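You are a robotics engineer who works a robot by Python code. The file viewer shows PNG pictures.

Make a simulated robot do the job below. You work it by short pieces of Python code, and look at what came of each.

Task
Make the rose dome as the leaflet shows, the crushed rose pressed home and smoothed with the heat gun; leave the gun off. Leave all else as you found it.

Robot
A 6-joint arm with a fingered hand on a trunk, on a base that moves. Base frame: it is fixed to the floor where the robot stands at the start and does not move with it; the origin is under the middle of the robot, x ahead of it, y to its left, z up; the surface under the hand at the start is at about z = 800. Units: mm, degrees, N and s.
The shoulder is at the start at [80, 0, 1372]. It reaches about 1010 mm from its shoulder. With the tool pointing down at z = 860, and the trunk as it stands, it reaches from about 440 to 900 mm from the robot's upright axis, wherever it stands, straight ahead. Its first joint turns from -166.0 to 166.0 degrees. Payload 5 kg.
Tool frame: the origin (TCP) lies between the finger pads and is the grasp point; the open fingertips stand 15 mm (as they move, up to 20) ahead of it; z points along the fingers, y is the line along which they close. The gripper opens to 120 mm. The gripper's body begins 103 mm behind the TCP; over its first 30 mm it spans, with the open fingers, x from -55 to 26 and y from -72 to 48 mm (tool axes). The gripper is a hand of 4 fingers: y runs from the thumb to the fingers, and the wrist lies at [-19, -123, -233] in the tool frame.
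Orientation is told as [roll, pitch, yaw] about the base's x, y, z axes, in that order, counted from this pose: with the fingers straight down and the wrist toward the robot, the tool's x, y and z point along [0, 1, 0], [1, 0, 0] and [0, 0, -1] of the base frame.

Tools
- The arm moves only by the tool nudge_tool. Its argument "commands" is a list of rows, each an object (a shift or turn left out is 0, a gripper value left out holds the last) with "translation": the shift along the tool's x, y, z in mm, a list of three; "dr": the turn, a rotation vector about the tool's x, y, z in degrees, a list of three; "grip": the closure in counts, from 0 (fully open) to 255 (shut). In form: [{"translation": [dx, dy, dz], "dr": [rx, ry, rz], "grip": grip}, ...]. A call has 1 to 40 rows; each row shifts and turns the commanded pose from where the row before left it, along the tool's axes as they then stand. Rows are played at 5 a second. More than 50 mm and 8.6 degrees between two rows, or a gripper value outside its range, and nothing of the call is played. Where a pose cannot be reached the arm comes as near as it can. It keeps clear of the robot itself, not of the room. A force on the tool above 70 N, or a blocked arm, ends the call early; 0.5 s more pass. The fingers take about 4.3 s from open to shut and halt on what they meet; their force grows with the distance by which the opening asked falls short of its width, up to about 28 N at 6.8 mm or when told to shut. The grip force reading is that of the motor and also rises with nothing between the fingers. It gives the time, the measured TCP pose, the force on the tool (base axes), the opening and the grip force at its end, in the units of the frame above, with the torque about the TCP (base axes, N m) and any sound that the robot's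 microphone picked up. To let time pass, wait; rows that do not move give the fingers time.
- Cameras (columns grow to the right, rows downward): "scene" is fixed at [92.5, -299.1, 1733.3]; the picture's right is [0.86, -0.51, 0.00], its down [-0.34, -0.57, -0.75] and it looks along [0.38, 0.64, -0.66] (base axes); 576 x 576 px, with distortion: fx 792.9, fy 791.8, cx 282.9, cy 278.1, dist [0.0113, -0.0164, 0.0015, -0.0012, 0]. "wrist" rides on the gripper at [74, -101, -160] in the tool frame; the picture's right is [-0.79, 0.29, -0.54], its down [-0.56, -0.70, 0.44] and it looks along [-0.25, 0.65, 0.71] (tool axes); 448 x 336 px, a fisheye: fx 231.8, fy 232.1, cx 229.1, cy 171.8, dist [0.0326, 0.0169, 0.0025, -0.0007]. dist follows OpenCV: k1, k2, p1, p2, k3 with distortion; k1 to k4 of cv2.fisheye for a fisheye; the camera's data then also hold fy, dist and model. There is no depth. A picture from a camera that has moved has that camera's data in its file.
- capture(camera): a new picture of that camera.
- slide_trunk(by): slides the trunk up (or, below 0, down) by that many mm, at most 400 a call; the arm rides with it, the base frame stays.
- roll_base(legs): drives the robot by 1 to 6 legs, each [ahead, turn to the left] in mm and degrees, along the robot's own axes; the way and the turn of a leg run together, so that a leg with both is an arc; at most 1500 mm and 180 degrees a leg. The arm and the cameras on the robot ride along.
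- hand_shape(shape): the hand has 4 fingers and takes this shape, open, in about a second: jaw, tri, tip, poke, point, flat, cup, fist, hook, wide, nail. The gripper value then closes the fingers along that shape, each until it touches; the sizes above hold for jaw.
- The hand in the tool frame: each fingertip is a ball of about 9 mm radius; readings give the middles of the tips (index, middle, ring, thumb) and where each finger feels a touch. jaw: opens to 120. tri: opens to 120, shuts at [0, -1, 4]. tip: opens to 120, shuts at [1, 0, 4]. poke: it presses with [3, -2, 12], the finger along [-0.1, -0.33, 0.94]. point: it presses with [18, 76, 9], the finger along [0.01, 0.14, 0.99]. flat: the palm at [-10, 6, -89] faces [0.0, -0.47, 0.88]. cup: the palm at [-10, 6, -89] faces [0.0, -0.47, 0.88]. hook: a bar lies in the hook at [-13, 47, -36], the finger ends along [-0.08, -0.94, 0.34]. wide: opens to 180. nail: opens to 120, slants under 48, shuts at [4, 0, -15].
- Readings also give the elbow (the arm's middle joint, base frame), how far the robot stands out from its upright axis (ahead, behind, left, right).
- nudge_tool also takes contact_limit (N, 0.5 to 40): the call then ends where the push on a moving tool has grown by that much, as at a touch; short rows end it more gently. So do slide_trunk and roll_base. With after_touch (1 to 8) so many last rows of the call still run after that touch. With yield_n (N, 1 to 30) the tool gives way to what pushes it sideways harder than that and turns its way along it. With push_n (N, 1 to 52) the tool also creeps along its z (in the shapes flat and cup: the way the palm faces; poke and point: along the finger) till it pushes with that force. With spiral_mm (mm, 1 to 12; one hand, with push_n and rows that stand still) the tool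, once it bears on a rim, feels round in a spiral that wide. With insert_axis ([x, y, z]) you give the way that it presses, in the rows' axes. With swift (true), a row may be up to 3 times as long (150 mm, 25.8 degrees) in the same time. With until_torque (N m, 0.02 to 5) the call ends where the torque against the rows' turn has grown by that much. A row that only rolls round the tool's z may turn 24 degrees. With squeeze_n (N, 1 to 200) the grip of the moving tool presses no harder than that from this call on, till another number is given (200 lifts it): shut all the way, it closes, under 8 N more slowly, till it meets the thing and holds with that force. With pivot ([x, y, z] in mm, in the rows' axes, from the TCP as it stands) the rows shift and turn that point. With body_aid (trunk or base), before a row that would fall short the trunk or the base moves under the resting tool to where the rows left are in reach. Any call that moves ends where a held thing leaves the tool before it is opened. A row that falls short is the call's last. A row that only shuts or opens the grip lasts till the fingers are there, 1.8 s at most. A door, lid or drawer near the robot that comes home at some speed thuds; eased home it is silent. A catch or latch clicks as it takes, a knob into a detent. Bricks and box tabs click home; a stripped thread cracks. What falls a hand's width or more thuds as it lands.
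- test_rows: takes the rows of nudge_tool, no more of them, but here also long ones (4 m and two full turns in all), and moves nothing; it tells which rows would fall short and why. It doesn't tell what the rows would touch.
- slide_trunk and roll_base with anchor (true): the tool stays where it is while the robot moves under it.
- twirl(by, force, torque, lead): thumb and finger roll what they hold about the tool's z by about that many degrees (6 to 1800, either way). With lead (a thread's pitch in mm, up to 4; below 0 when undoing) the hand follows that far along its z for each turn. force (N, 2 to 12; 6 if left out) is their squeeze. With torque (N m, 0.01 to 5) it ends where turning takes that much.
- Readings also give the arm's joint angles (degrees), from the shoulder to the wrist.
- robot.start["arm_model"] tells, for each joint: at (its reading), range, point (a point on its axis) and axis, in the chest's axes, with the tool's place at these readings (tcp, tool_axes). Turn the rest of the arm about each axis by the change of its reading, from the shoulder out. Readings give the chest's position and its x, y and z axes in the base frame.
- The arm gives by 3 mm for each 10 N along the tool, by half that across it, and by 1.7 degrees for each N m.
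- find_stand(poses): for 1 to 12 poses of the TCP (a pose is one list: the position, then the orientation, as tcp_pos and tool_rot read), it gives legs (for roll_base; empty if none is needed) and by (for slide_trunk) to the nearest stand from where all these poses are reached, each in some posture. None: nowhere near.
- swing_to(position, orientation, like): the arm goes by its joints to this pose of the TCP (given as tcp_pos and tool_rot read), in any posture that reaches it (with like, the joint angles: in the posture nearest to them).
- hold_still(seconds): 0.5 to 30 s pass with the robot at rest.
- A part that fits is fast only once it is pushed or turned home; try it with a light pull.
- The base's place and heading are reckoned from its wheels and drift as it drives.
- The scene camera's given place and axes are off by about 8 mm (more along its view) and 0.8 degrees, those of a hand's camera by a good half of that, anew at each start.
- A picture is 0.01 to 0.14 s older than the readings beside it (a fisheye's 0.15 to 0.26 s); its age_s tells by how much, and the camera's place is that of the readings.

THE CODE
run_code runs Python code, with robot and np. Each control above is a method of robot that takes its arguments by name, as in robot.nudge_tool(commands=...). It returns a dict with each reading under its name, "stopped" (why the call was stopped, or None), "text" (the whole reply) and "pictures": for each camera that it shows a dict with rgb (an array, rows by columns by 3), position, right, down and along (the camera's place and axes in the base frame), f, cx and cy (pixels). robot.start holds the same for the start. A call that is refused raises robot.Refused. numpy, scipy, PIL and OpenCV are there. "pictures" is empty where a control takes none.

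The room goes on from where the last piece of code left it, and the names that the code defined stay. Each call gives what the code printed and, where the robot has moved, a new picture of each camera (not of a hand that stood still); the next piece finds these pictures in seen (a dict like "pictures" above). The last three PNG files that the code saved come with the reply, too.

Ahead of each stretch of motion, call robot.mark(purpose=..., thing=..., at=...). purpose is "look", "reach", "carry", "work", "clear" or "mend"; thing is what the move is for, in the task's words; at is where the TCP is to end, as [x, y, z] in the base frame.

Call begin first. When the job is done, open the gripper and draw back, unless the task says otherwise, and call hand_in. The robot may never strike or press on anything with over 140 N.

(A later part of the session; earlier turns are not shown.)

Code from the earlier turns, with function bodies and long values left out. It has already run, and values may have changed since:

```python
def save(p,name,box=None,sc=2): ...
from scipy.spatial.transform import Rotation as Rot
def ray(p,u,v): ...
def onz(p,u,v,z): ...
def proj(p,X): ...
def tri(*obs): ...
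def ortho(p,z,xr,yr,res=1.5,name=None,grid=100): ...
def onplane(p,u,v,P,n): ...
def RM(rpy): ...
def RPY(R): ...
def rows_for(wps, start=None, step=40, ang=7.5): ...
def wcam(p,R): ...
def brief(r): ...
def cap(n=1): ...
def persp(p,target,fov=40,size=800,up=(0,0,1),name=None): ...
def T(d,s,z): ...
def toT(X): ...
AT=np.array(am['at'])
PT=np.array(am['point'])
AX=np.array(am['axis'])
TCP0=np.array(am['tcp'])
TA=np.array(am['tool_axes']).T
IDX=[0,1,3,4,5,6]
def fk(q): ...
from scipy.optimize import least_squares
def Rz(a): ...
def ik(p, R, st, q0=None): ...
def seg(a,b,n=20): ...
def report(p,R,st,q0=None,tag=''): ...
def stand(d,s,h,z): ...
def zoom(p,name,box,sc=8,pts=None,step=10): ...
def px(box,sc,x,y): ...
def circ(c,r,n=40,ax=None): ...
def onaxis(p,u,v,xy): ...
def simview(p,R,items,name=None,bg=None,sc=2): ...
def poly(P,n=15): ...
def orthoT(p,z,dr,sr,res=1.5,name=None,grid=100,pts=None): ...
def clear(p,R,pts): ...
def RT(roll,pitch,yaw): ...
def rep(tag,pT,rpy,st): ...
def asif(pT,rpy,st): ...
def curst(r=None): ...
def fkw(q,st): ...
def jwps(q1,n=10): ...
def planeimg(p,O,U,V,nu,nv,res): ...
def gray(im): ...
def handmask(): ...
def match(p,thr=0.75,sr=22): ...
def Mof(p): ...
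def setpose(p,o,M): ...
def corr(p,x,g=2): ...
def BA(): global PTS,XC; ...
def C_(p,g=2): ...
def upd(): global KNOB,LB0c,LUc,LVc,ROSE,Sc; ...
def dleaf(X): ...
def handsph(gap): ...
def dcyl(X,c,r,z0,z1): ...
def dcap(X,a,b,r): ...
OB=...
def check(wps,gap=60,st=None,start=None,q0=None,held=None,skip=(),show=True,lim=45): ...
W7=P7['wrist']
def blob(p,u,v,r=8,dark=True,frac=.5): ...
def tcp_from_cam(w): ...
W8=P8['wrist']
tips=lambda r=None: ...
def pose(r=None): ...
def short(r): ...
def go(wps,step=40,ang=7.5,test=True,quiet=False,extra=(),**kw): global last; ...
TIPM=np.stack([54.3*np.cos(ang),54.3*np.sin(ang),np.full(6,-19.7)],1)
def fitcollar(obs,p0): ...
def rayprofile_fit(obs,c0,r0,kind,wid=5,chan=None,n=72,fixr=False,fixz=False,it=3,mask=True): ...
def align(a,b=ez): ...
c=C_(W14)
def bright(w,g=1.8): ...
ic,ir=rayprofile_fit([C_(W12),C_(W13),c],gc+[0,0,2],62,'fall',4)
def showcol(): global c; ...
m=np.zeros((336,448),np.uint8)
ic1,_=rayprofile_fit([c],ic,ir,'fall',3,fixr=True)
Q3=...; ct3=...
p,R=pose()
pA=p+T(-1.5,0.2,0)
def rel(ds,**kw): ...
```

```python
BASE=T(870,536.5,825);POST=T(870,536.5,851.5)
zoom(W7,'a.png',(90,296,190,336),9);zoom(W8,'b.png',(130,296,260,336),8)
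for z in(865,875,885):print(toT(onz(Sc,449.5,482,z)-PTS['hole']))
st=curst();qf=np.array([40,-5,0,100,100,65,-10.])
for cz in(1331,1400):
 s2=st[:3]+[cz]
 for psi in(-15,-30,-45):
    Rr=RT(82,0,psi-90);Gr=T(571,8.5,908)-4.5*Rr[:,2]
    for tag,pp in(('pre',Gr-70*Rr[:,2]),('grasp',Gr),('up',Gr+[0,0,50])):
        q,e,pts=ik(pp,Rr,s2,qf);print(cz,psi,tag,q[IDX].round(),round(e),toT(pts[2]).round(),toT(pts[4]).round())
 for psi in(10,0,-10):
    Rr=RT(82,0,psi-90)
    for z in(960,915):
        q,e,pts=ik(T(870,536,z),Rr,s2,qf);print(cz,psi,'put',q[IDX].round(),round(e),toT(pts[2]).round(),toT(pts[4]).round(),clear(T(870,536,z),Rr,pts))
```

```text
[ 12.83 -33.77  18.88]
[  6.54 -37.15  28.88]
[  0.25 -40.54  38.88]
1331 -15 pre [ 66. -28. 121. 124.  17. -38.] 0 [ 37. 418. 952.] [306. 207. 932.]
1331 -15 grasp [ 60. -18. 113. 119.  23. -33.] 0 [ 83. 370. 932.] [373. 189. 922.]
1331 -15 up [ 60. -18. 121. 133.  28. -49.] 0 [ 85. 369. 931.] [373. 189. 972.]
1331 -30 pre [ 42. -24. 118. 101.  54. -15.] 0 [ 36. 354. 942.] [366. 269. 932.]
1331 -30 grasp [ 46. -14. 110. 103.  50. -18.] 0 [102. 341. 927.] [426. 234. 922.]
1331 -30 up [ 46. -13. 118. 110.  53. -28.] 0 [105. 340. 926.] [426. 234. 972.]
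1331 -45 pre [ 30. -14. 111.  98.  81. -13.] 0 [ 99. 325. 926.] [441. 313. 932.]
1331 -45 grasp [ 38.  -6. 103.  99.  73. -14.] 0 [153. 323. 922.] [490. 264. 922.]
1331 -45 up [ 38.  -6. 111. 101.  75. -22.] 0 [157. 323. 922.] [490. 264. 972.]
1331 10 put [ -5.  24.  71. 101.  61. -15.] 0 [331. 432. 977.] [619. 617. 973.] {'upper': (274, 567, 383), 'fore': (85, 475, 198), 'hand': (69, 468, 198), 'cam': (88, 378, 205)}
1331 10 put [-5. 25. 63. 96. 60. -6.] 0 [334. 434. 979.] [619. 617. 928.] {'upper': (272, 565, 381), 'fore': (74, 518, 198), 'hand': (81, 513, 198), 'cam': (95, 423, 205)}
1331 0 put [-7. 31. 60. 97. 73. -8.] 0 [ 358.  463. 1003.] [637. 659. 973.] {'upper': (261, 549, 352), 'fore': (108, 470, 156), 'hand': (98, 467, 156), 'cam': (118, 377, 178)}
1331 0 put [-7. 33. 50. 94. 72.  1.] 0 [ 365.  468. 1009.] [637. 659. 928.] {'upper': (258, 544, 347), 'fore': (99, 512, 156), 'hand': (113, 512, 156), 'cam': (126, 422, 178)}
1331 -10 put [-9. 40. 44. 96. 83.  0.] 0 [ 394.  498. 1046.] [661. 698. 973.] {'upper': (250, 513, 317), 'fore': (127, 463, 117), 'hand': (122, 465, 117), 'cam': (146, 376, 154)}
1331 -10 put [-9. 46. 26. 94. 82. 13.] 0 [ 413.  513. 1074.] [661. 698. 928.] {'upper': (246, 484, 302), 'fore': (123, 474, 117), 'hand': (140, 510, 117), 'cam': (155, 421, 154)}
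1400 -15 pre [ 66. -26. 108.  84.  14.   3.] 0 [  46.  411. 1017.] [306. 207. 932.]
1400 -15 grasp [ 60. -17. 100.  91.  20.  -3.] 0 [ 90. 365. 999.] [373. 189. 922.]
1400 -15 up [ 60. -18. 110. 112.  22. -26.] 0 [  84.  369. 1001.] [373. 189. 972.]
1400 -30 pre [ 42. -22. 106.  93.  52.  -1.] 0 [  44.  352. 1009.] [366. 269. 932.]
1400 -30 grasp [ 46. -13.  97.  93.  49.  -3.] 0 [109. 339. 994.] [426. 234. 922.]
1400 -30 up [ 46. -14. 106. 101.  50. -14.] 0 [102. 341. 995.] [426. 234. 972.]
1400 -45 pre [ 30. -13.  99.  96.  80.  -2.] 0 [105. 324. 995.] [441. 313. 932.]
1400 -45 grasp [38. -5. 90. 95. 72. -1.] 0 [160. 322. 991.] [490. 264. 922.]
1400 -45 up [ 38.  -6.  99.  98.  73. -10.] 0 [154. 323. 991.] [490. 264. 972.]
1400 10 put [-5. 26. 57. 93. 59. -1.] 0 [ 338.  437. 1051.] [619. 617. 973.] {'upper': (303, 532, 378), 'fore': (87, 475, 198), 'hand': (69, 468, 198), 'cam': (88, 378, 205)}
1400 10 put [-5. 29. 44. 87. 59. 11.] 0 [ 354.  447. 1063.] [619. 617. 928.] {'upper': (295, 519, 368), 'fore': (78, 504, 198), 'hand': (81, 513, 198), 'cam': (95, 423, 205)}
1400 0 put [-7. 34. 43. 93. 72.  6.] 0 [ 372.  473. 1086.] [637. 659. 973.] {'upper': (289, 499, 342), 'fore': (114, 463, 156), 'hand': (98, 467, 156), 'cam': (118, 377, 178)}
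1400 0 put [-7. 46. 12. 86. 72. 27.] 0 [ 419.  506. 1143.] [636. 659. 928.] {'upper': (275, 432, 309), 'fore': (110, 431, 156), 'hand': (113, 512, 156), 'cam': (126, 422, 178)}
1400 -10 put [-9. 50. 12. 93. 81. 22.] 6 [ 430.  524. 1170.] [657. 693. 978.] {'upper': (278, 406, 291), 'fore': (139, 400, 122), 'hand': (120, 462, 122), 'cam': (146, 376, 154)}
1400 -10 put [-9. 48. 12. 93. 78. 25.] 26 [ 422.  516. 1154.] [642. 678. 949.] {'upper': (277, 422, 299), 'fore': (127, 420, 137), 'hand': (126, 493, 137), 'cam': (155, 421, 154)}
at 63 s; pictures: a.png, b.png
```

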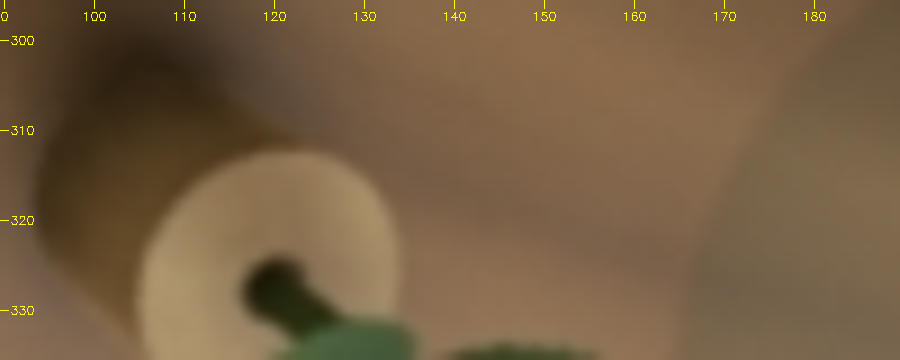

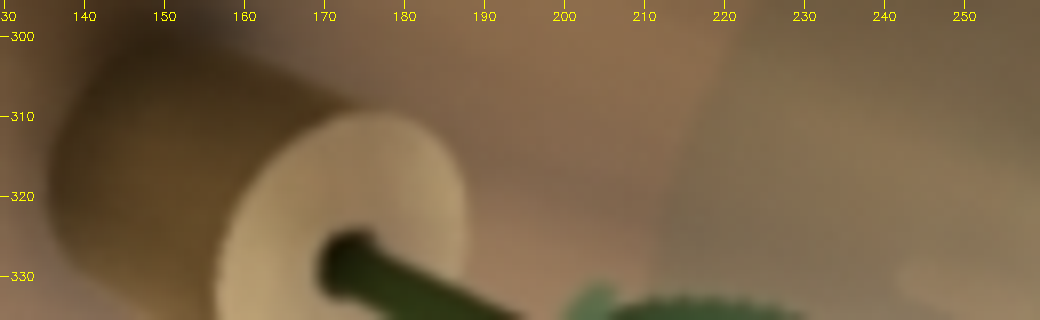

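```python
p,R=pose();st=curst()
Rr=RT(82,0,-35-90);Gr=T(571,8.5,909)-4.5*Rr[:,2]
A1=p+T(-3,5,45);A2=T(830,550,1010);A3=T(760,480,1110)
qA=check([(A1,R),(A2,R),(A3,R)],gap=55,skip=('table',))
B=Gr-85*Rr[:,2]+[0,0,30]
qB,e,_=ik(B,Rr,st,qf);print(qB,e)
def jpath(q0,q1,n): return [fkw(q0+(q1-q0)*t,curst())[:2] for t in np.linspace(0,1,n+1)[1:]]
J=jpath(qA,qB,20)
check(J,start=(A3,R),q0=qA,gap=55)
rows=rows_for([(A1,R),(A2,R),(A3,R)]+J,step=48,ang=8.4);print(len(rows),robot.test_rows(commands=rows[:40])['text'])
```

```text
[867. 551. 896.] q [ -4.  47.  50. -51. -76.  26.] err 0 {'wallB': (37, 'finger')}
[ 830.  550. 1010.] q [ -6.  45.  73. -49. -91.  11.] err 0 {}
[ 760.  480. 1110.] q [  -4.   42.  101.  -51. -105.   -9.] err 0 {'leaflet': (32, 'thumb')}
[ 35.07 -22.55   0.   123.11 101.7   66.78 -19.23] 4.285843035466717e-13
[ 788.  488. 1091.] q [ -2.  38. 102. -43. -97.  -9.] err 0 {'leaflet': (38, 'thumb')}
[ 811.  500. 1073.] q [  0.  35. 103. -36. -88. -10.] err 0 {}
[ 827.  514. 1060.] q [  2.  32. 104. -28. -80. -10.] err 0 {}
[ 836.  530. 1051.] q [  4.  29. 105. -20. -71. -11.] err 0 {}
[ 840.  544. 1047.] q [  6.  26. 106. -13. -62. -12.] err 0 {'leaflet': (42, 'thumb')}
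[ 838.  554. 1050.] q [  8.  22. 107.  -5. -54. -12.] err 0 {'leaflet': (33, 'thumb')}
[ 833.  558. 1058.] q [ 10.  19. 109.   2. -45. -13.] err 0 {'leaflet': (23, 'thumb')}
[ 825.  556. 1070.] q [ 12.  16. 110.  10. -37. -13.] err 0 {'leaflet': (16, 'thumb')}
[ 814.  544. 1086.] q [ 14.  13. 111.  18. -28. -14.] err 0 {'leaflet': (12, 'thumb')}
[ 802.  523. 1104.] q [ 16.   9. 112.  25. -19. -14.] err 0 {'leaflet': (11, 'thumb')}
[ 789.  492. 1120.] q [ 18.   6. 113.  33. -11. -15.] err 0 {'leaflet': (11, 'thumb')}
[ 774.  452. 1133.] q [ 20.   3. 114.  41.  -2. -15.] err 0 {'leaflet': (14, 'thumb')}
[ 756.  404. 1141.] q [ 22.  -0. 115.  48.   6. -16.] err 0 {'leaflet': (18, 'thumb')}
[ 736.  349. 1141.] q [ 23.  -3. 116.  56.  15. -16.] err 0 {'leaflet': (21, 'thumb')}
[ 711.  291. 1131.] q [ 25.  -7. 118.  64.  24. -17.] err 0 {'leaflet': (23, 'thumb')}
[ 681.  233. 1112.] q [ 27. -10. 119.  71.  32. -17.] err 0 {'leaflet': (18, 'thumb')}
[ 646.  177. 1083.] q [ 29. -13. 120.  79.  41. -18.] err 0 {'leaflet': (21, 'thumb')}
[ 603.  127. 1045.] q [ 31. -16. 121.  86.  50. -18.] err 0 {'leaflet': (38, 'thumb'), 'bloom': (32, 'finger')}
[ 554.   87. 1001.] q [ 33. -19. 122.  94.  58. -19.] err 0 {'bloom': (-2, 'finger')}
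[498.  59. 951.] q [ 35. -23. 123. 102.  67. -19.] err 0 {'bloom': (5, 'finger')}
47 every row is in reach
fingertips at the last pose, as now bent (base frame): [[607.0, 335.0, 1111.0], [610.0, 325.0, 1093.0], [610.0, 319.0, 1072.0], [604.0, 363.0, 1088.0]]
at 63 s; pictures: scene, wrist
```

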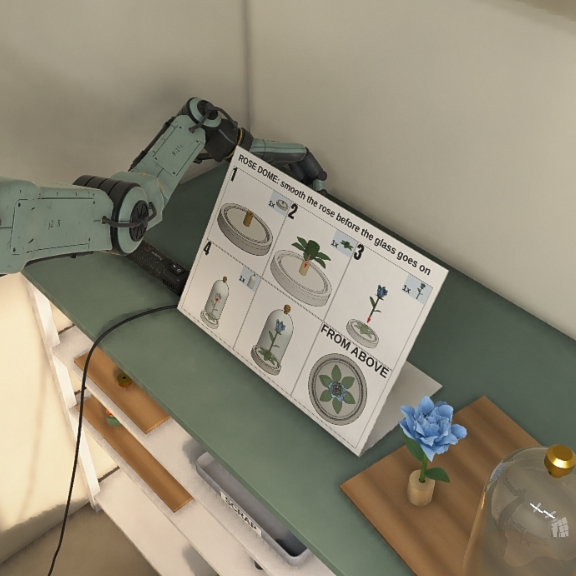

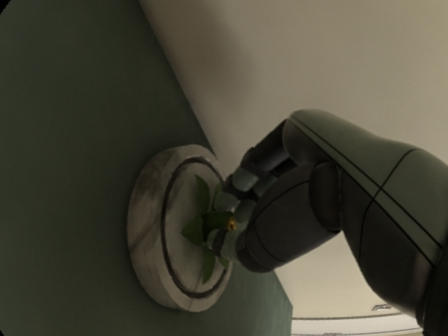

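```python
AXn=[AX[i]/np.linalg.norm(AX[i]) for i in IDX]
def fkb(Qs,st):
    n=len(Qs);Rr_=np.tile(np.eye(3),(n,1,1));t=np.zeros((n,3));pts=[]
    for k,i in enumerate(IDX):
        pts.append(Rr_@PT[i]+t)
        Q_=Rot.from_rotvec(AXn[k][None]*np.radians(Qs[:,k]-AT[i])[:,None]).as_matrix()
        t=t+np.einsum('nij,nj->ni',Rr_,PT[i]-Q_@PT[i]);Rr_=Rr_@Q_
    C=Rz(st[2]);o=np.array([st[0],st[1],st[3]])
    return (Rr_@TCP0+t)@C.T+o,C@Rr_@TA,np.stack(pts,1)@C.T+o
def plan(q0,q1,n=16,gap=55,held=None,want=45,skip=(),via=None,upT=None,st=None):
    st=st or curst();a,b=np.array(q0)[IDX],np.array(q1)[IDX];nm,H=handsph(gap)
    if held is not None:H=np.vstack([H,held])
    r=np.r_[H[:,3],[48]*10];tt=np.linspace(0,1,10)[None,:,None]
    def dist(Qs):
        P,Rs,pts=fkb(Qs,st);X=np.concatenate([P[:,None]+np.einsum('nij,kj->nki',Rs,H[:,:3]),pts[:,2:3]*(1-tt)+pts[:,4:5]*tt],1)
        return P,Rs,np.stack([(fn(X.reshape(-1,3)).reshape(len(Qs),-1)-r).min(1) for k,fn in OB.items() if k not in skip],1)
    d0=dist(np.array([a,b]))[2];k=np.arange(n+1)[:,None]
    W_=np.minimum(want,np.minimum(d0[0]+12*k,d0[1]+12*(n-k)))
    def f(x):
        Qs=np.vstack([a,x.reshape(-1,6),b]);P,Rs,D=dist(Qs)
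        res=[np.diff(Qs,axis=0).ravel()*.7,np.diff(Qs,2,axis=0).ravel()*2,np.diff(P,axis=0).ravel()*.25,np.diff(P,2,axis=0).ravel()*.4,(np.maximum(0,W_-D)*1.5).ravel(),np.maximum(0,np.abs(Qs[:,4])-108)*3,np.maximum(0,-24-Qs[:,1])*3,np.maximum(0,Qs[:,2]-138)*3]
        if upT is not None: res.append(((Rs@upT)[:,:2]*200).ravel())
        return np.concatenate(res)
    X0=np.linspace(a,b,n+1) if via is None else np.vstack([np.linspace(a,np.array(via)[IDX],n//2+1)[:-1],np.linspace(np.array(via)[IDX],b,n-n//2+1)])
    s_=least_squares(f,X0[1:-1].ravel(),max_nfev=40,diff_step=None,x_scale=10)
    Qs=np.vstack([a,s_.x.reshape(-1,6),b]);P,Rs,D=dist(Qs)
    return [(P[i],Rs[i]) for i in range(1,n+1)]
qA=check([(A1,R)],gap=55,skip=('table',))
B=Gr-85*Rr[:,2]+[0,0,8];qB,e,_=ik(B,Rr,st,qf)
J=plan(qA,qB,n=20,via=[-6,20,0,120,-10,-60,-10]);check(J,start=(A1,R),q0=qA,gap=55,lim=60)
rows=rows_for([(A1,R)]+J,step=48,ang=8.4);print(len(rows),robot.test_rows(commands=rows_for([(A1,R)]+J,step=100,ang=16))['text'])
```

```text
[867. 551. 896.] q [ -4.  47.  50. -51. -76.  26.] err 0 {'wallB': (37, 'finger')}
[864. 548. 915.] q [ -4.  44.  59. -48. -77.  22.] err 0 {'leaflet': (58, 'fore'), 'wallB': (44, 'finger')}
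[864. 543. 937.] q [ -3.  41.  68. -46. -77.  18.] err 0 {'leaflet': (53, 'fore'), 'wallB': (47, 'finger')}
[864. 536. 961.] q [ -1.  38.  76. -42. -76.  14.] err 0 {'leaflet': (50, 'fore'), 'wallB': (51, 'finger')}
[864. 528. 986.] q [  0.  36.  85. -39. -75.  10.] err 0 {'leaflet': (49, 'flange'), 'wallB': (53, 'finger')}
[ 862.  518. 1011.] q [  2.  33.  92. -34. -72.   7.] err 0 {'leaflet': (45, 'flange')}
[ 858.  506. 1035.] q [  5.  29. 100. -29. -68.   4.] err 0 {'leaflet': (45, 'flange')}
[ 850.  493. 1059.] q [  7.  26. 107. -24. -63.   1.] err 0 {'leaflet': (53, 'thumb')}
[ 839.  478. 1083.] q [ 10.  21. 113. -17. -57.  -1.] err 0 {'leaflet': (49, 'thumb')}
[ 823.  462. 1106.] q [ 14.  17. 118. -10. -50.  -3.] err 0 {'leaflet': (46, 'thumb')}
[ 803.  444. 1128.] q [ 18.  12. 123.  -2. -41.  -5.] err 0 {'leaflet': (45, 'thumb')}
[ 779.  424. 1146.] q [ 21.   7. 126.   6. -32.  -6.] err 0 {'leaflet': (44, 'thumb')}
[ 750.  401. 1158.] q [ 25.   2. 128.  16. -21.  -7.] err 0 {'leaflet': (44, 'thumb')}
[ 719.  375. 1162.] q [ 27.  -4. 128.  26. -10.  -8.] err 0 {'leaflet': (44, 'thumb')}
[ 687.  345. 1156.] q [ 29. -10. 128.  36.   1.  -9.] err 0 {'leaflet': (43, 'thumb')}
[ 657.  311. 1132.] q [ 29. -15. 127.  47.  13. -10.] err 0 {'leaflet': (41, 'thumb')}
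[ 628.  271. 1097.] q [ 28. -20. 125.  57.  24. -11.] err 0 {'leaflet': (48, 'thumb')}
[ 599.  228. 1056.] q [ 27. -24. 124.  68.  35. -12.] err 0 {'leaflet': (57, 'thumb')}
[ 568.  179. 1012.] q [ 27. -26. 122.  79.  46. -13.] err 0 {}
[533. 124. 968.] q [ 29. -26. 121.  89.  56. -14.] err 0 {'bloom': (39, 'finger')}
[498.  59. 929.] q [ 35. -23. 120. 100.  66. -15.] err 0 {'bloom': (30, 'finger')}
33 would fall short: row 17, 18, 19, 20, 21, 22 (row 17: the arm would meet the robot's body; short by 48.0 mm and 11.0 degrees; the last pose is in reach with the trunk moved by -150.0 mm; with body_aid the robot looks for a place from which the rows are in reach)
fingertips at the last pose, as now bent (base frame): [[472.0, 149.0, 935.0], [468.0, 150.0, 914.0], [464.0, 157.0, 894.0], [483.0, 183.0, 928.0]]
at 63 s; pictures: scene, wrist
```

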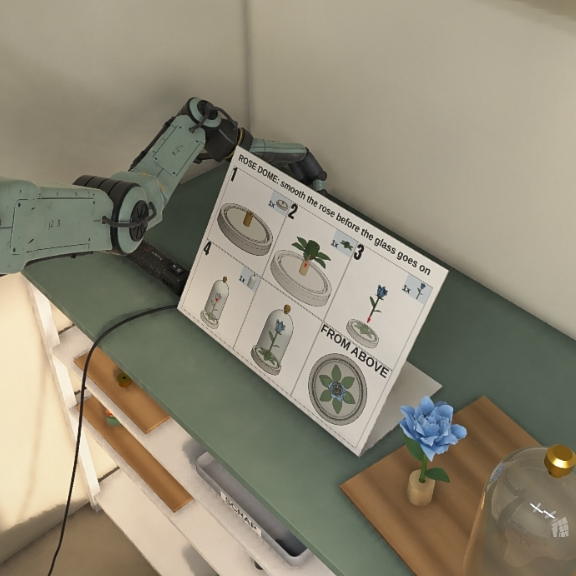

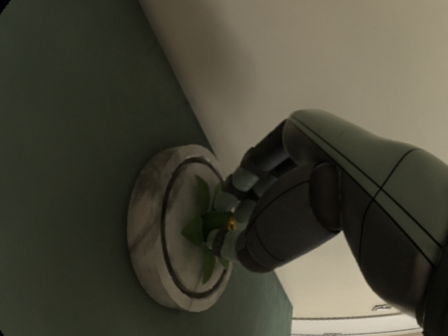

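```python
for j1 in(28,35,42,50):
    out=[]
    for j2 in(-12,-15,-18,-21,-24):
        q=np.array([j1,j2,0,115,-40,-60,20.]);t=robot.test_rows(commands=rows_for(jwps(q,8),step=300,ang=60))['text'];out.append((j2,t.startswith('every')))
    print(j1,out)
for psi in(-30,-35,-40):
    Rr=RT(82,0,psi-90);Gr=T(571,8.5,909)-4.5*Rr[:,2]
    for b in(0,30,60):print(psi,b,ik(Gr-b*Rr[:,2],Rr,st,qf)[0][IDX].round())
```

```text
28 [(-12, True), (-15, True), (-18, False), (-21, False), (-24, False)]
35 [(-12, True), (-15, True), (-18, False), (-21, False), (-24, False)]
42 [(-12, True), (-15, True), (-18, True), (-21, False), (-24, False)]
50 [(-12, True), (-15, True), (-18, True), (-21, False), (-24, False)]
-30 0 [ 46. -14. 110. 103.  50. -18.]
-30 30 [ 45. -18. 114. 103.  52. -17.]
-30 60 [ 43. -22. 117. 102.  53. -16.]
-35 0 [ 43. -12. 108. 101.  59. -16.]
-35 30 [ 40. -16. 112. 101.  61. -16.]
-35 60 [ 38. -19. 115. 100.  63. -15.]
-40 0 [ 40.  -9. 106. 100.  66. -15.]
-40 30 [ 37. -13. 109. 100.  69. -15.]
-40 60 [ 34. -16. 113.  99.  72. -14.]
at 63 s; pictures: scene, wrist
```

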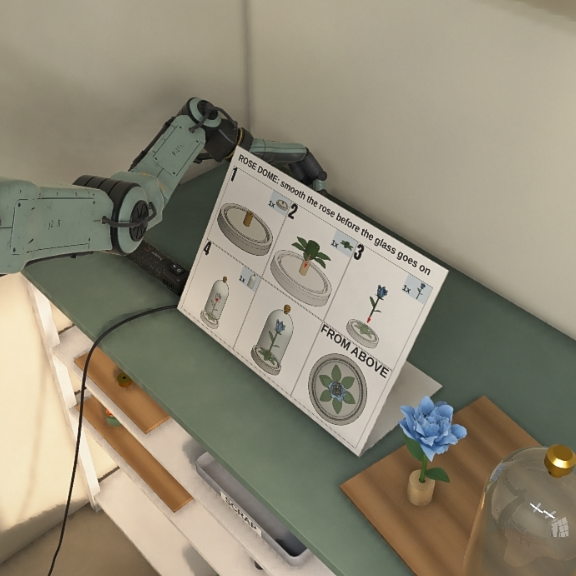

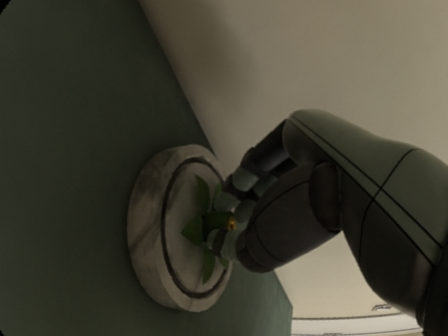

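```python
s2=st[:3]+[1500]
for psi in(-30,-35,-40):
    Rr=RT(82,0,psi-90);Gr=T(571,8.5,909)-4.5*Rr[:,2]
    for b in(0,40,80):print(psi,b,ik(Gr-b*Rr[:,2],Rr,s2,qf)[0][IDX].round())
robot.mark(purpose='clear',thing='leaf collar',at=(pose()[0]+[0,0,170]).tolist())
last=robot.nudge_tool(commands=[{'grip':150},{}]);short(last)
if 'touch' not in last or all(not isinstance(t,list) for t in last['touch']):
    last=robot.slide_trunk(by=170);short(last)
P15=cap(4);zoom(bright(P15['wrist'],1.6),'a.png',(40,150,200,300),6)
```

```text
-30 0 [46. -8. 75. 78. 50. 20.]
-30 40 [ 44. -13.  81.  80.  52.  19.]
-30 80 [ 41. -19.  86.  81.  54.  19.]
-35 0 [43. -5. 72. 83. 58. 18.]
-35 40 [ 40. -11.  79.  84.  60.  17.]
-35 80 [ 36. -16.  84.  86.  64.  17.]
-40 0 [40. -3. 70. 86. 65. 18.]
-40 40 [36. -8. 76. 88. 68. 16.]
-40 80 [ 31. -13.  81.  90.  72.  16.]
time_s: 65.4 | tcp_pos: [725.9, 724.7, 850.3] | tool_rot: [-35.2, -6.1, 11.6] | force: [-0.6, 0.3, -0.6] | mean force: [0.07, 0.29, 1.09] | wrist_torque: [0.0, 0.0, -0.03] | finger_gap: 49.4 | grip_force: 0.1 | fingertips: [[7.8, 34.2, 6.0], [-14.3, 33.9, 5.0], [-34.6, 33.7, 0.1], [-0.2, -35.6, 3.4]] | joint angles: [-3.4, 47.5, 0.0, 40.9, -52.3, -70.6, 32.4]
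  T [870.25 545.21 850.48] [-35.15  -6.19  -1.36]
time_s: 68.2 | tcp_pos: [726.4, 725.0, 1018.0] | tool_rot: [-35.2, -6.1, 11.6] | force: [0.3, -1.2, 1.1] | wrist_torque: [0.04, 0.0, 0.01] | finger_gap: 48.8 | grip_force: 0.0 | fingertips: [[7.8, 34.2, 6.0], [-14.3, 33.9, 5.0], [-34.6, 33.7, 0.1], [0.3, -34.9, 3.8]] | joint angles: [-3.3, 47.4, 0.0, 41.0, -52.3, -70.6, 32.4]
  T [ 870.55  543.87 1019.12] [-35.23  -6.1   -1.31]
at 68 s; pictures: scene, wrist, a.png
```

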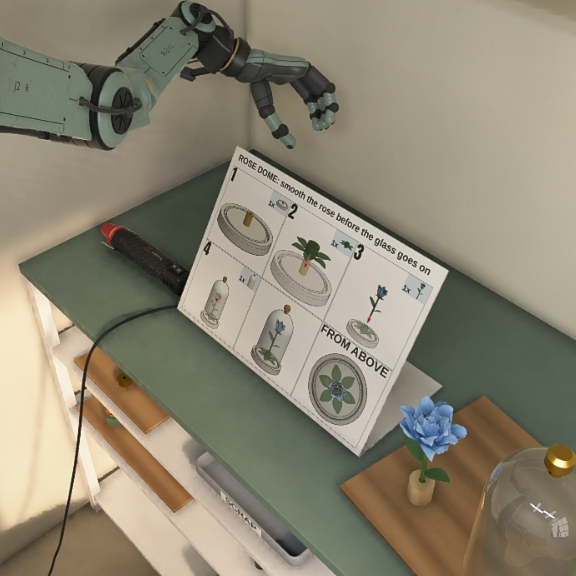

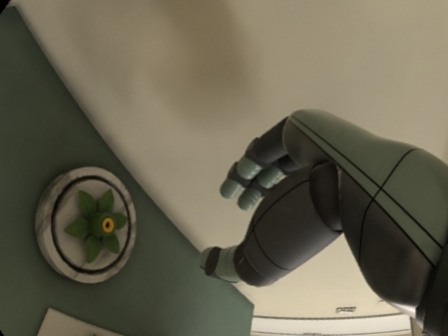

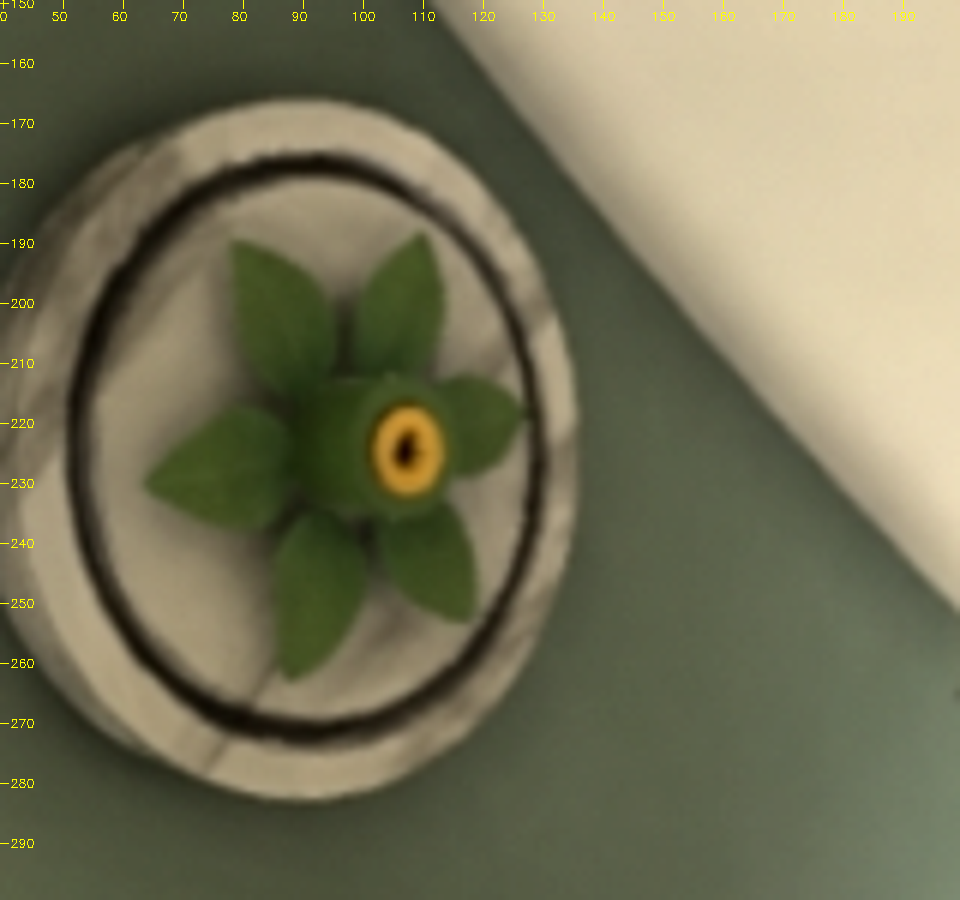

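```python
import inspect
st=curst();q0=np.array(last['joint angles'])
J2MIN=-13
def plan(q0,q1,n=16,gap=55,held=None,want=45,skip=(),via=None,upT=None,st=None):
    st=st or curst();a,b=np.array(q0)[IDX],np.array(q1)[IDX];nm,H=handsph(gap)
    if held is not None:H=np.vstack([H,held])
    r=np.r_[H[:,3],[48]*10];tt=np.linspace(0,1,10)[None,:,None]
    def dist(Qs):
        P,Rs,pts=fkb(Qs,st);X=np.concatenate([P[:,None]+np.einsum('nij,kj->nki',Rs,H[:,:3]),pts[:,2:3]*(1-tt)+pts[:,4:5]*tt],1)
        return P,Rs,np.stack([(fn(X.reshape(-1,3)).reshape(len(Qs),-1)-r).min(1) for k,fn in OB.items() if k not in skip],1)
    d0=dist(np.array([a,b]))[2];k=np.arange(n+1)[:,None]
    W_=np.minimum(want,np.minimum(d0[0]+12*k,d0[1]+12*(n-k)))
    def f(x):
        Qs=np.vstack([a,x.reshape(-1,6),b]);P,Rs,D=dist(Qs)
        res=[np.diff(Qs,axis=0).ravel()*.7,np.diff(Qs,2,axis=0).ravel()*2,np.diff(P,axis=0).ravel()*.25,np.diff(P,2,axis=0).ravel()*.4,(np.maximum(0,W_-D)*1.5).ravel(),np.maximum(0,np.abs(Qs[:,4])-108)*5,np.maximum(0,J2MIN-Qs[:,1])*15,np.maximum(0,Qs[:,2]-136)*5]
        if upT is not None: res.append(((Rs@upT)[:,:2]*200).ravel())
        return np.concatenate(res)
    X0=np.linspace(a,b,n+1) if via is None else np.vstack([np.linspace(a,np.array(via)[IDX],n//2+1)[:-1],np.linspace(np.array(via)[IDX],b,n-n//2+1)])
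    s_=least_squares(f,X0[1:-1].ravel(),max_nfev=40,x_scale=10)
    Qs=np.vstack([a,s_.x.reshape(-1,6),b]);P,Rs,D=dist(Qs)
    return [(P[i],Rs[i]) for i in range(1,n+1)]
Rr=RT(82,0,-40-90);Gr=T(571,8.5,909)-4.5*Rr[:,2]
B=Gr-75*Rr[:,2]+[0,0,5];qB,e,_=ik(B,Rr,st,qf)
J=plan(q0,qB,n=20,via=[5,20,0,100,0,-40,10],gap=70);check(J,gap=70,lim=60)
rows=rows_for(J,step=48,ang=8.4);print(len(rows),robot.test_rows(commands=rows_for(J,step=100,ang=16))['text'])
```

```text
[ 866.  539. 1013.] q [ -2.  40.  55. -49. -68.  31.] err 0 {'wallB': (41, 'finger')}
[ 865.  529. 1017.] q [  0.  33.  67. -44. -64.  29.] err 0 {'wallB': (44, 'finger')}
[ 863.  515. 1028.] q [  3.  27.  78. -39. -57.  28.] err 0 {'wallB': (52, 'finger')}
[ 859.  500. 1044.] q [  7.  21.  86. -33. -50.  28.] err 0 {'wallB': (59, 'finger')}
[ 852.  483. 1063.] q [ 11.  15.  93. -25. -41.  27.] err 0 {'leaflet': (59, 'thumb')}
[ 840.  465. 1085.] q [ 15.  10.  98. -18. -31.  27.] err 0 {'leaflet': (52, 'thumb')}
[ 825.  445. 1107.] q [ 19.   6. 101. -10. -21.  27.] err 0 {'leaflet': (47, 'thumb')}
[ 806.  423. 1128.] q [ 22.   2. 102.  -2. -10.  28.] err 0 {'leaflet': (44, 'thumb')}
[ 784.  401. 1146.] q [ 24.  -2. 102.   7.   1.  28.] err 0 {'leaflet': (43, 'thumb')}
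[ 759.  376. 1156.] q [ 25.  -5. 101.  15.  12.  28.] err 0 {'leaflet': (43, 'thumb')}
[ 731.  351. 1158.] q [ 25.  -8. 100.  23.  24.  28.] err 0 {'leaflet': (44, 'thumb')}
[ 702.  324. 1153.] q [ 24. -10.  97.  31.  35.  27.] err 0 {'leaflet': (45, 'thumb')}
[ 673.  295. 1140.] q [ 22. -12.  95.  39.  46.  27.] err 0 {'leaflet': (44, 'thumb')}
[ 646.  267. 1117.] q [ 20. -13.  91.  47.  56.  26.] err 0 {'leaflet': (44, 'thumb')}
[ 620.  238. 1087.] q [ 18. -13.  88.  54.  65.  25.] err 0 {'leaflet': (51, 'thumb')}
[ 595.  208. 1053.] q [ 17. -13.  85.  62.  72.  23.] err 0 {'leaflet': (55, 'thumb')}
[ 570.  177. 1017.] q [ 17. -13.  82.  69.  77.  21.] err 0 {'leaflet': (59, 'thumb')}
[545. 144. 983.] q [ 19. -13.  81.  76.  80.  20.] err 0 {'bloom': (47, 'finger')}
[523. 106. 950.] q [ 24. -13.  80.  83.  78.  17.] err 0 {'bloom': (37, 'finger')}
[511.  59. 925.] q [ 32. -13.  82.  90.  72.  15.] err 0 {'bloom': (31, 'finger')}
39 every row is in reach
fingertips at the last pose, as now bent (base frame): [[474.0, 139.0, 931.0], [471.0, 140.0, 910.0], [464.0, 144.0, 889.0], [503.0, 201.0, 924.0]]
at 68 s; pictures: scene, wrist
```

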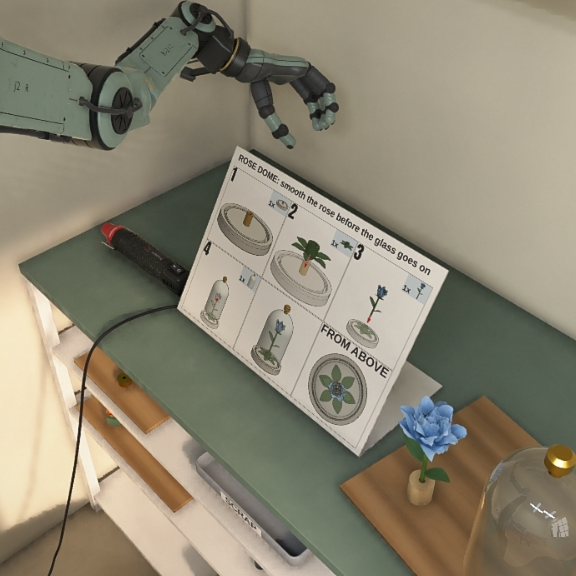

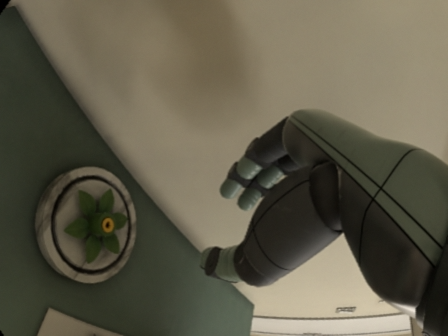

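```python
robot.mark(purpose='reach',thing='crushed rose',at=Gr.tolist())
last=robot.hand_shape(shape='tri');short(last)
J=[(a,b,180) for a,b in J]
r=go(J[:17],step=48,ang=8.4)
P16=cap(3)
r=go(J[17:],step=35,ang=8.4)
P17=cap(5)
save(P17['wrist'],'a.png',sc=2.5);zoom(P17['wrist'],'b.png',(140,100,300,330),4.5,step=20);zoom(C_(P17['scene']),'c.png',(270,370,490,540),4.5,pts=tips(),step=20)
```

```text
time_s: 69.2 | tcp_pos: [726.2, 724.9, 1018.5] | tool_rot: [-35.2, -6.1, 11.6] | force: [-0.4, -0.5, 0.5] | wrist_torque: [-0.01, -0.01, 0.0] | finger_gap: 118.4 | grip_force: 0.0 | fingertips: [[10.6, 67.7, 3.3], [-12.4, 67.9, 4.3], [-32.9, -9.4, -60.9], [-0.5, -69.0, 2.4]] | joint angles: [-3.4, 47.4, 0.0, 41.1, -52.3, -70.6, 32.3]
  T [ 870.27  543.75 1019.59] [-35.23  -6.14  -1.31]
time_s: 76.3 | tcp_pos: [514.7, 300.4, 1016.3] | tool_rot: [98.9, -11.6, -100.8] | force: [0.1, 0.1, 0.2] | wrist_torque: [0.0, 0.03, 0.0] | finger_gap: 34.9 | grip_force: 0.1 | fingertips: [[10.7, 25.3, 5.6], [-12.1, 26.6, 4.4], [-32.9, -7.6, -66.6], [0.2, -27.8, 4.1]] | joint angles: [16.9, -12.9, 0.0, 81.7, 69.3, 77.2, 21.9]
  T [ 567.01  177.   1014.95] [  98.83  -11.53 -113.85]
time_s: 78.0 | tcp_pos: [487.5, 171.2, 925.8] | tool_rot: [82.2, -0.1, -117.2] | force: [0.2, -0.3, -0.3] | wrist_torque: [-0.02, -0.02, 0.01] | finger_gap: 34.9 | grip_force: 0.0 | fingertips: [[10.7, 25.3, 5.6], [-12.1, 26.6, 4.4], [-32.9, -7.6, -66.6], [0.2, -27.8, 4.1]] | joint angles: [32.0, -12.5, 0.0, 81.7, 89.8, 72.0, 15.2]
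  T [511.83  58.49 925.99] [  82.32   -0.05 -130.31]
at 78 s; pictures: scene, wrist, a.png, b.png, c.png
```

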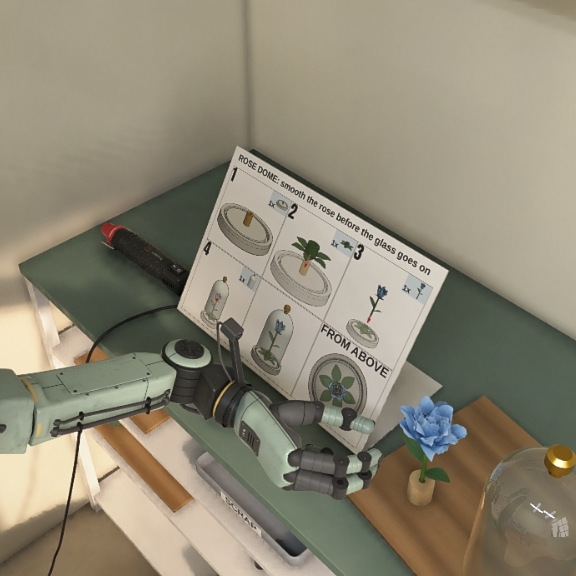

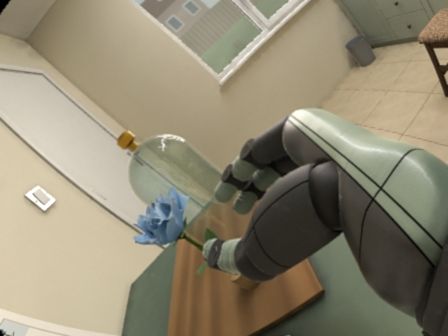

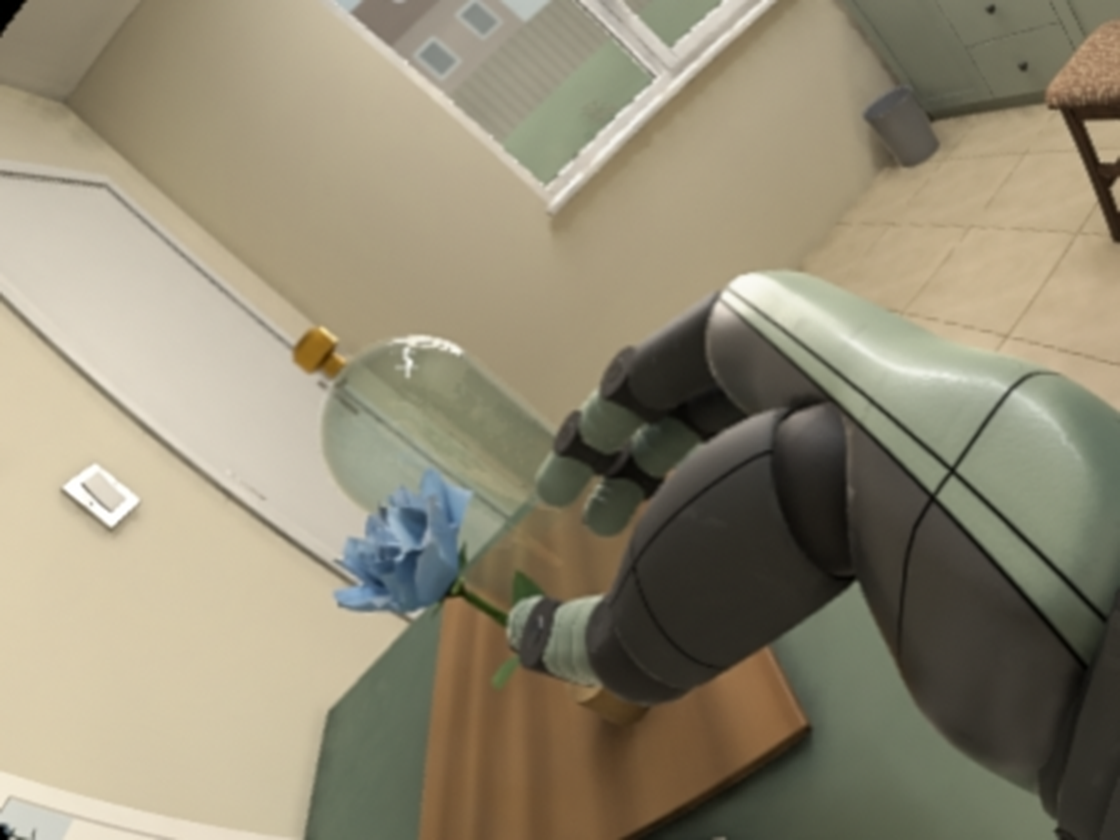

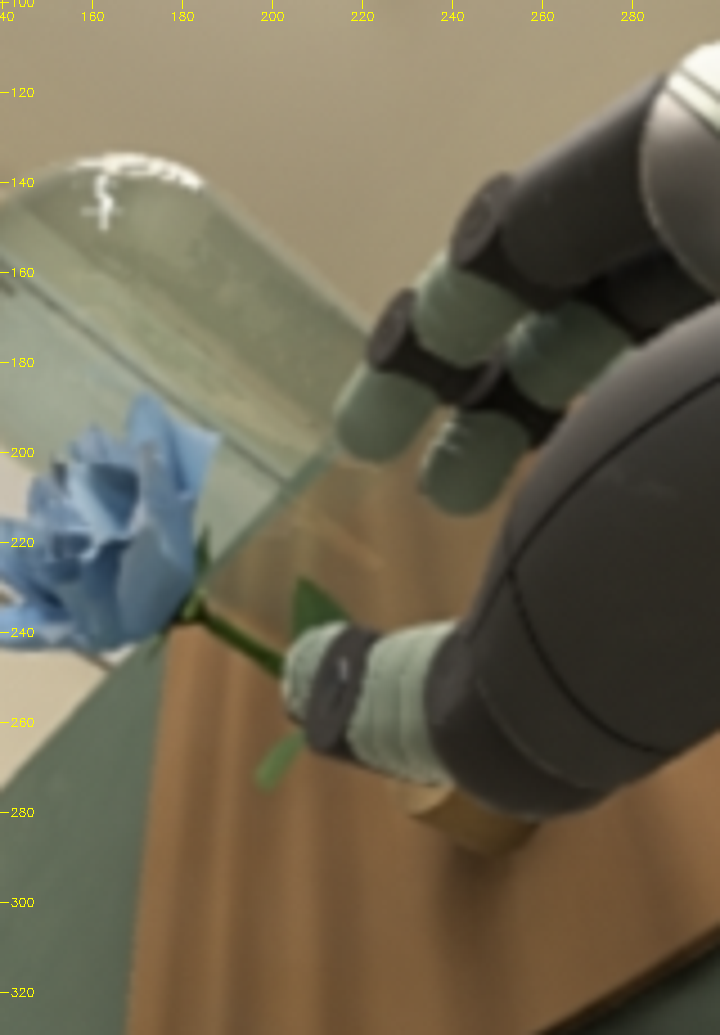

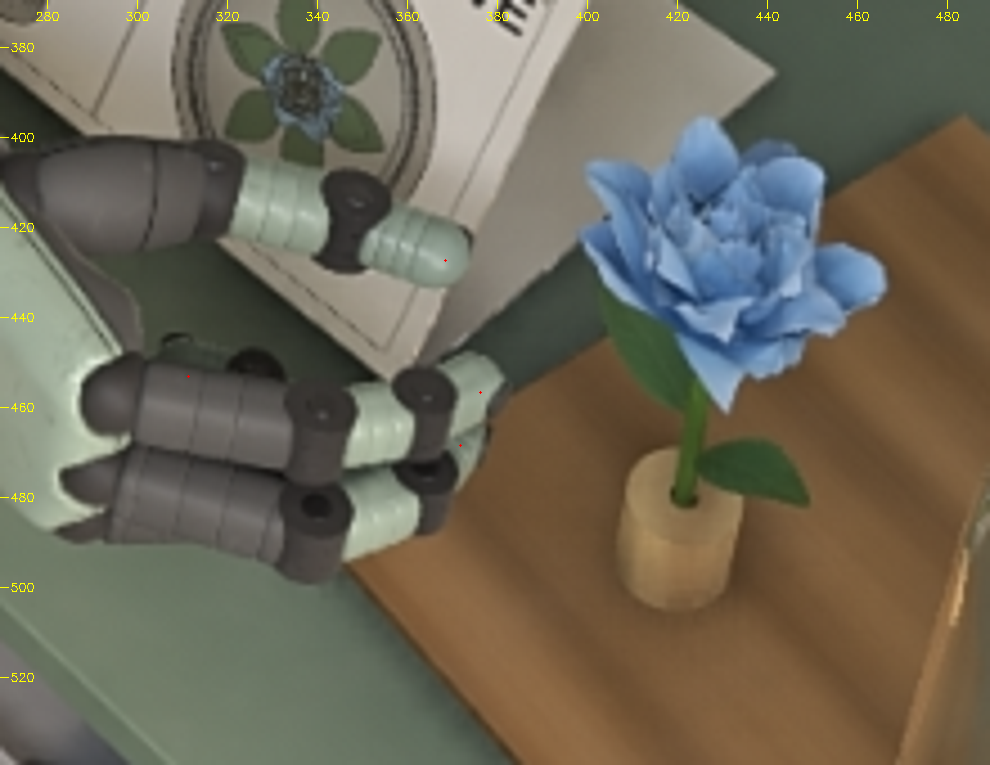

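```python
W16,W17,S17=P16['wrist'],P17['wrist'],P17['scene'];L17=last
q16=persp(C_(W16),T(571,8,900),32,900,name='a.png');q17=persp(C_(W17),T(571,8,900),40,900,name='b.png')
zoom(W17,'c.png',(105,115,165,175),12)
print('tray1 pred',proj(C_(W17),PTS['tray1']),proj(C_(W16),PTS['tray1']),'hole',proj(q16,PTS['hole']),proj(q17,PTS['hole']))
for z in(880,900,920,940,960):print(z,proj(q16,T(570.3,8.7,z)),proj(q17,T(570.3,8.7,z)))
```

```text
tray1 pred [[320.72 285.84]] [[393.21 243.2 ]] hole [[451.58 646.3 ]] [[451.25 651.42]]
880 [[451.72 525.99]] [[451.4  529.66]]
900 [[451.76 451.32]] [[451.45 451.78]]
920 [[451.79 373.77]] [[451.49 368.95]]
940 [[451.83 293.17]] [[451.54 280.68]]
960 [[451.86 209.34]] [[451.59 186.43]]
at 78 s; pictures: a.png, b.png, c.png
```

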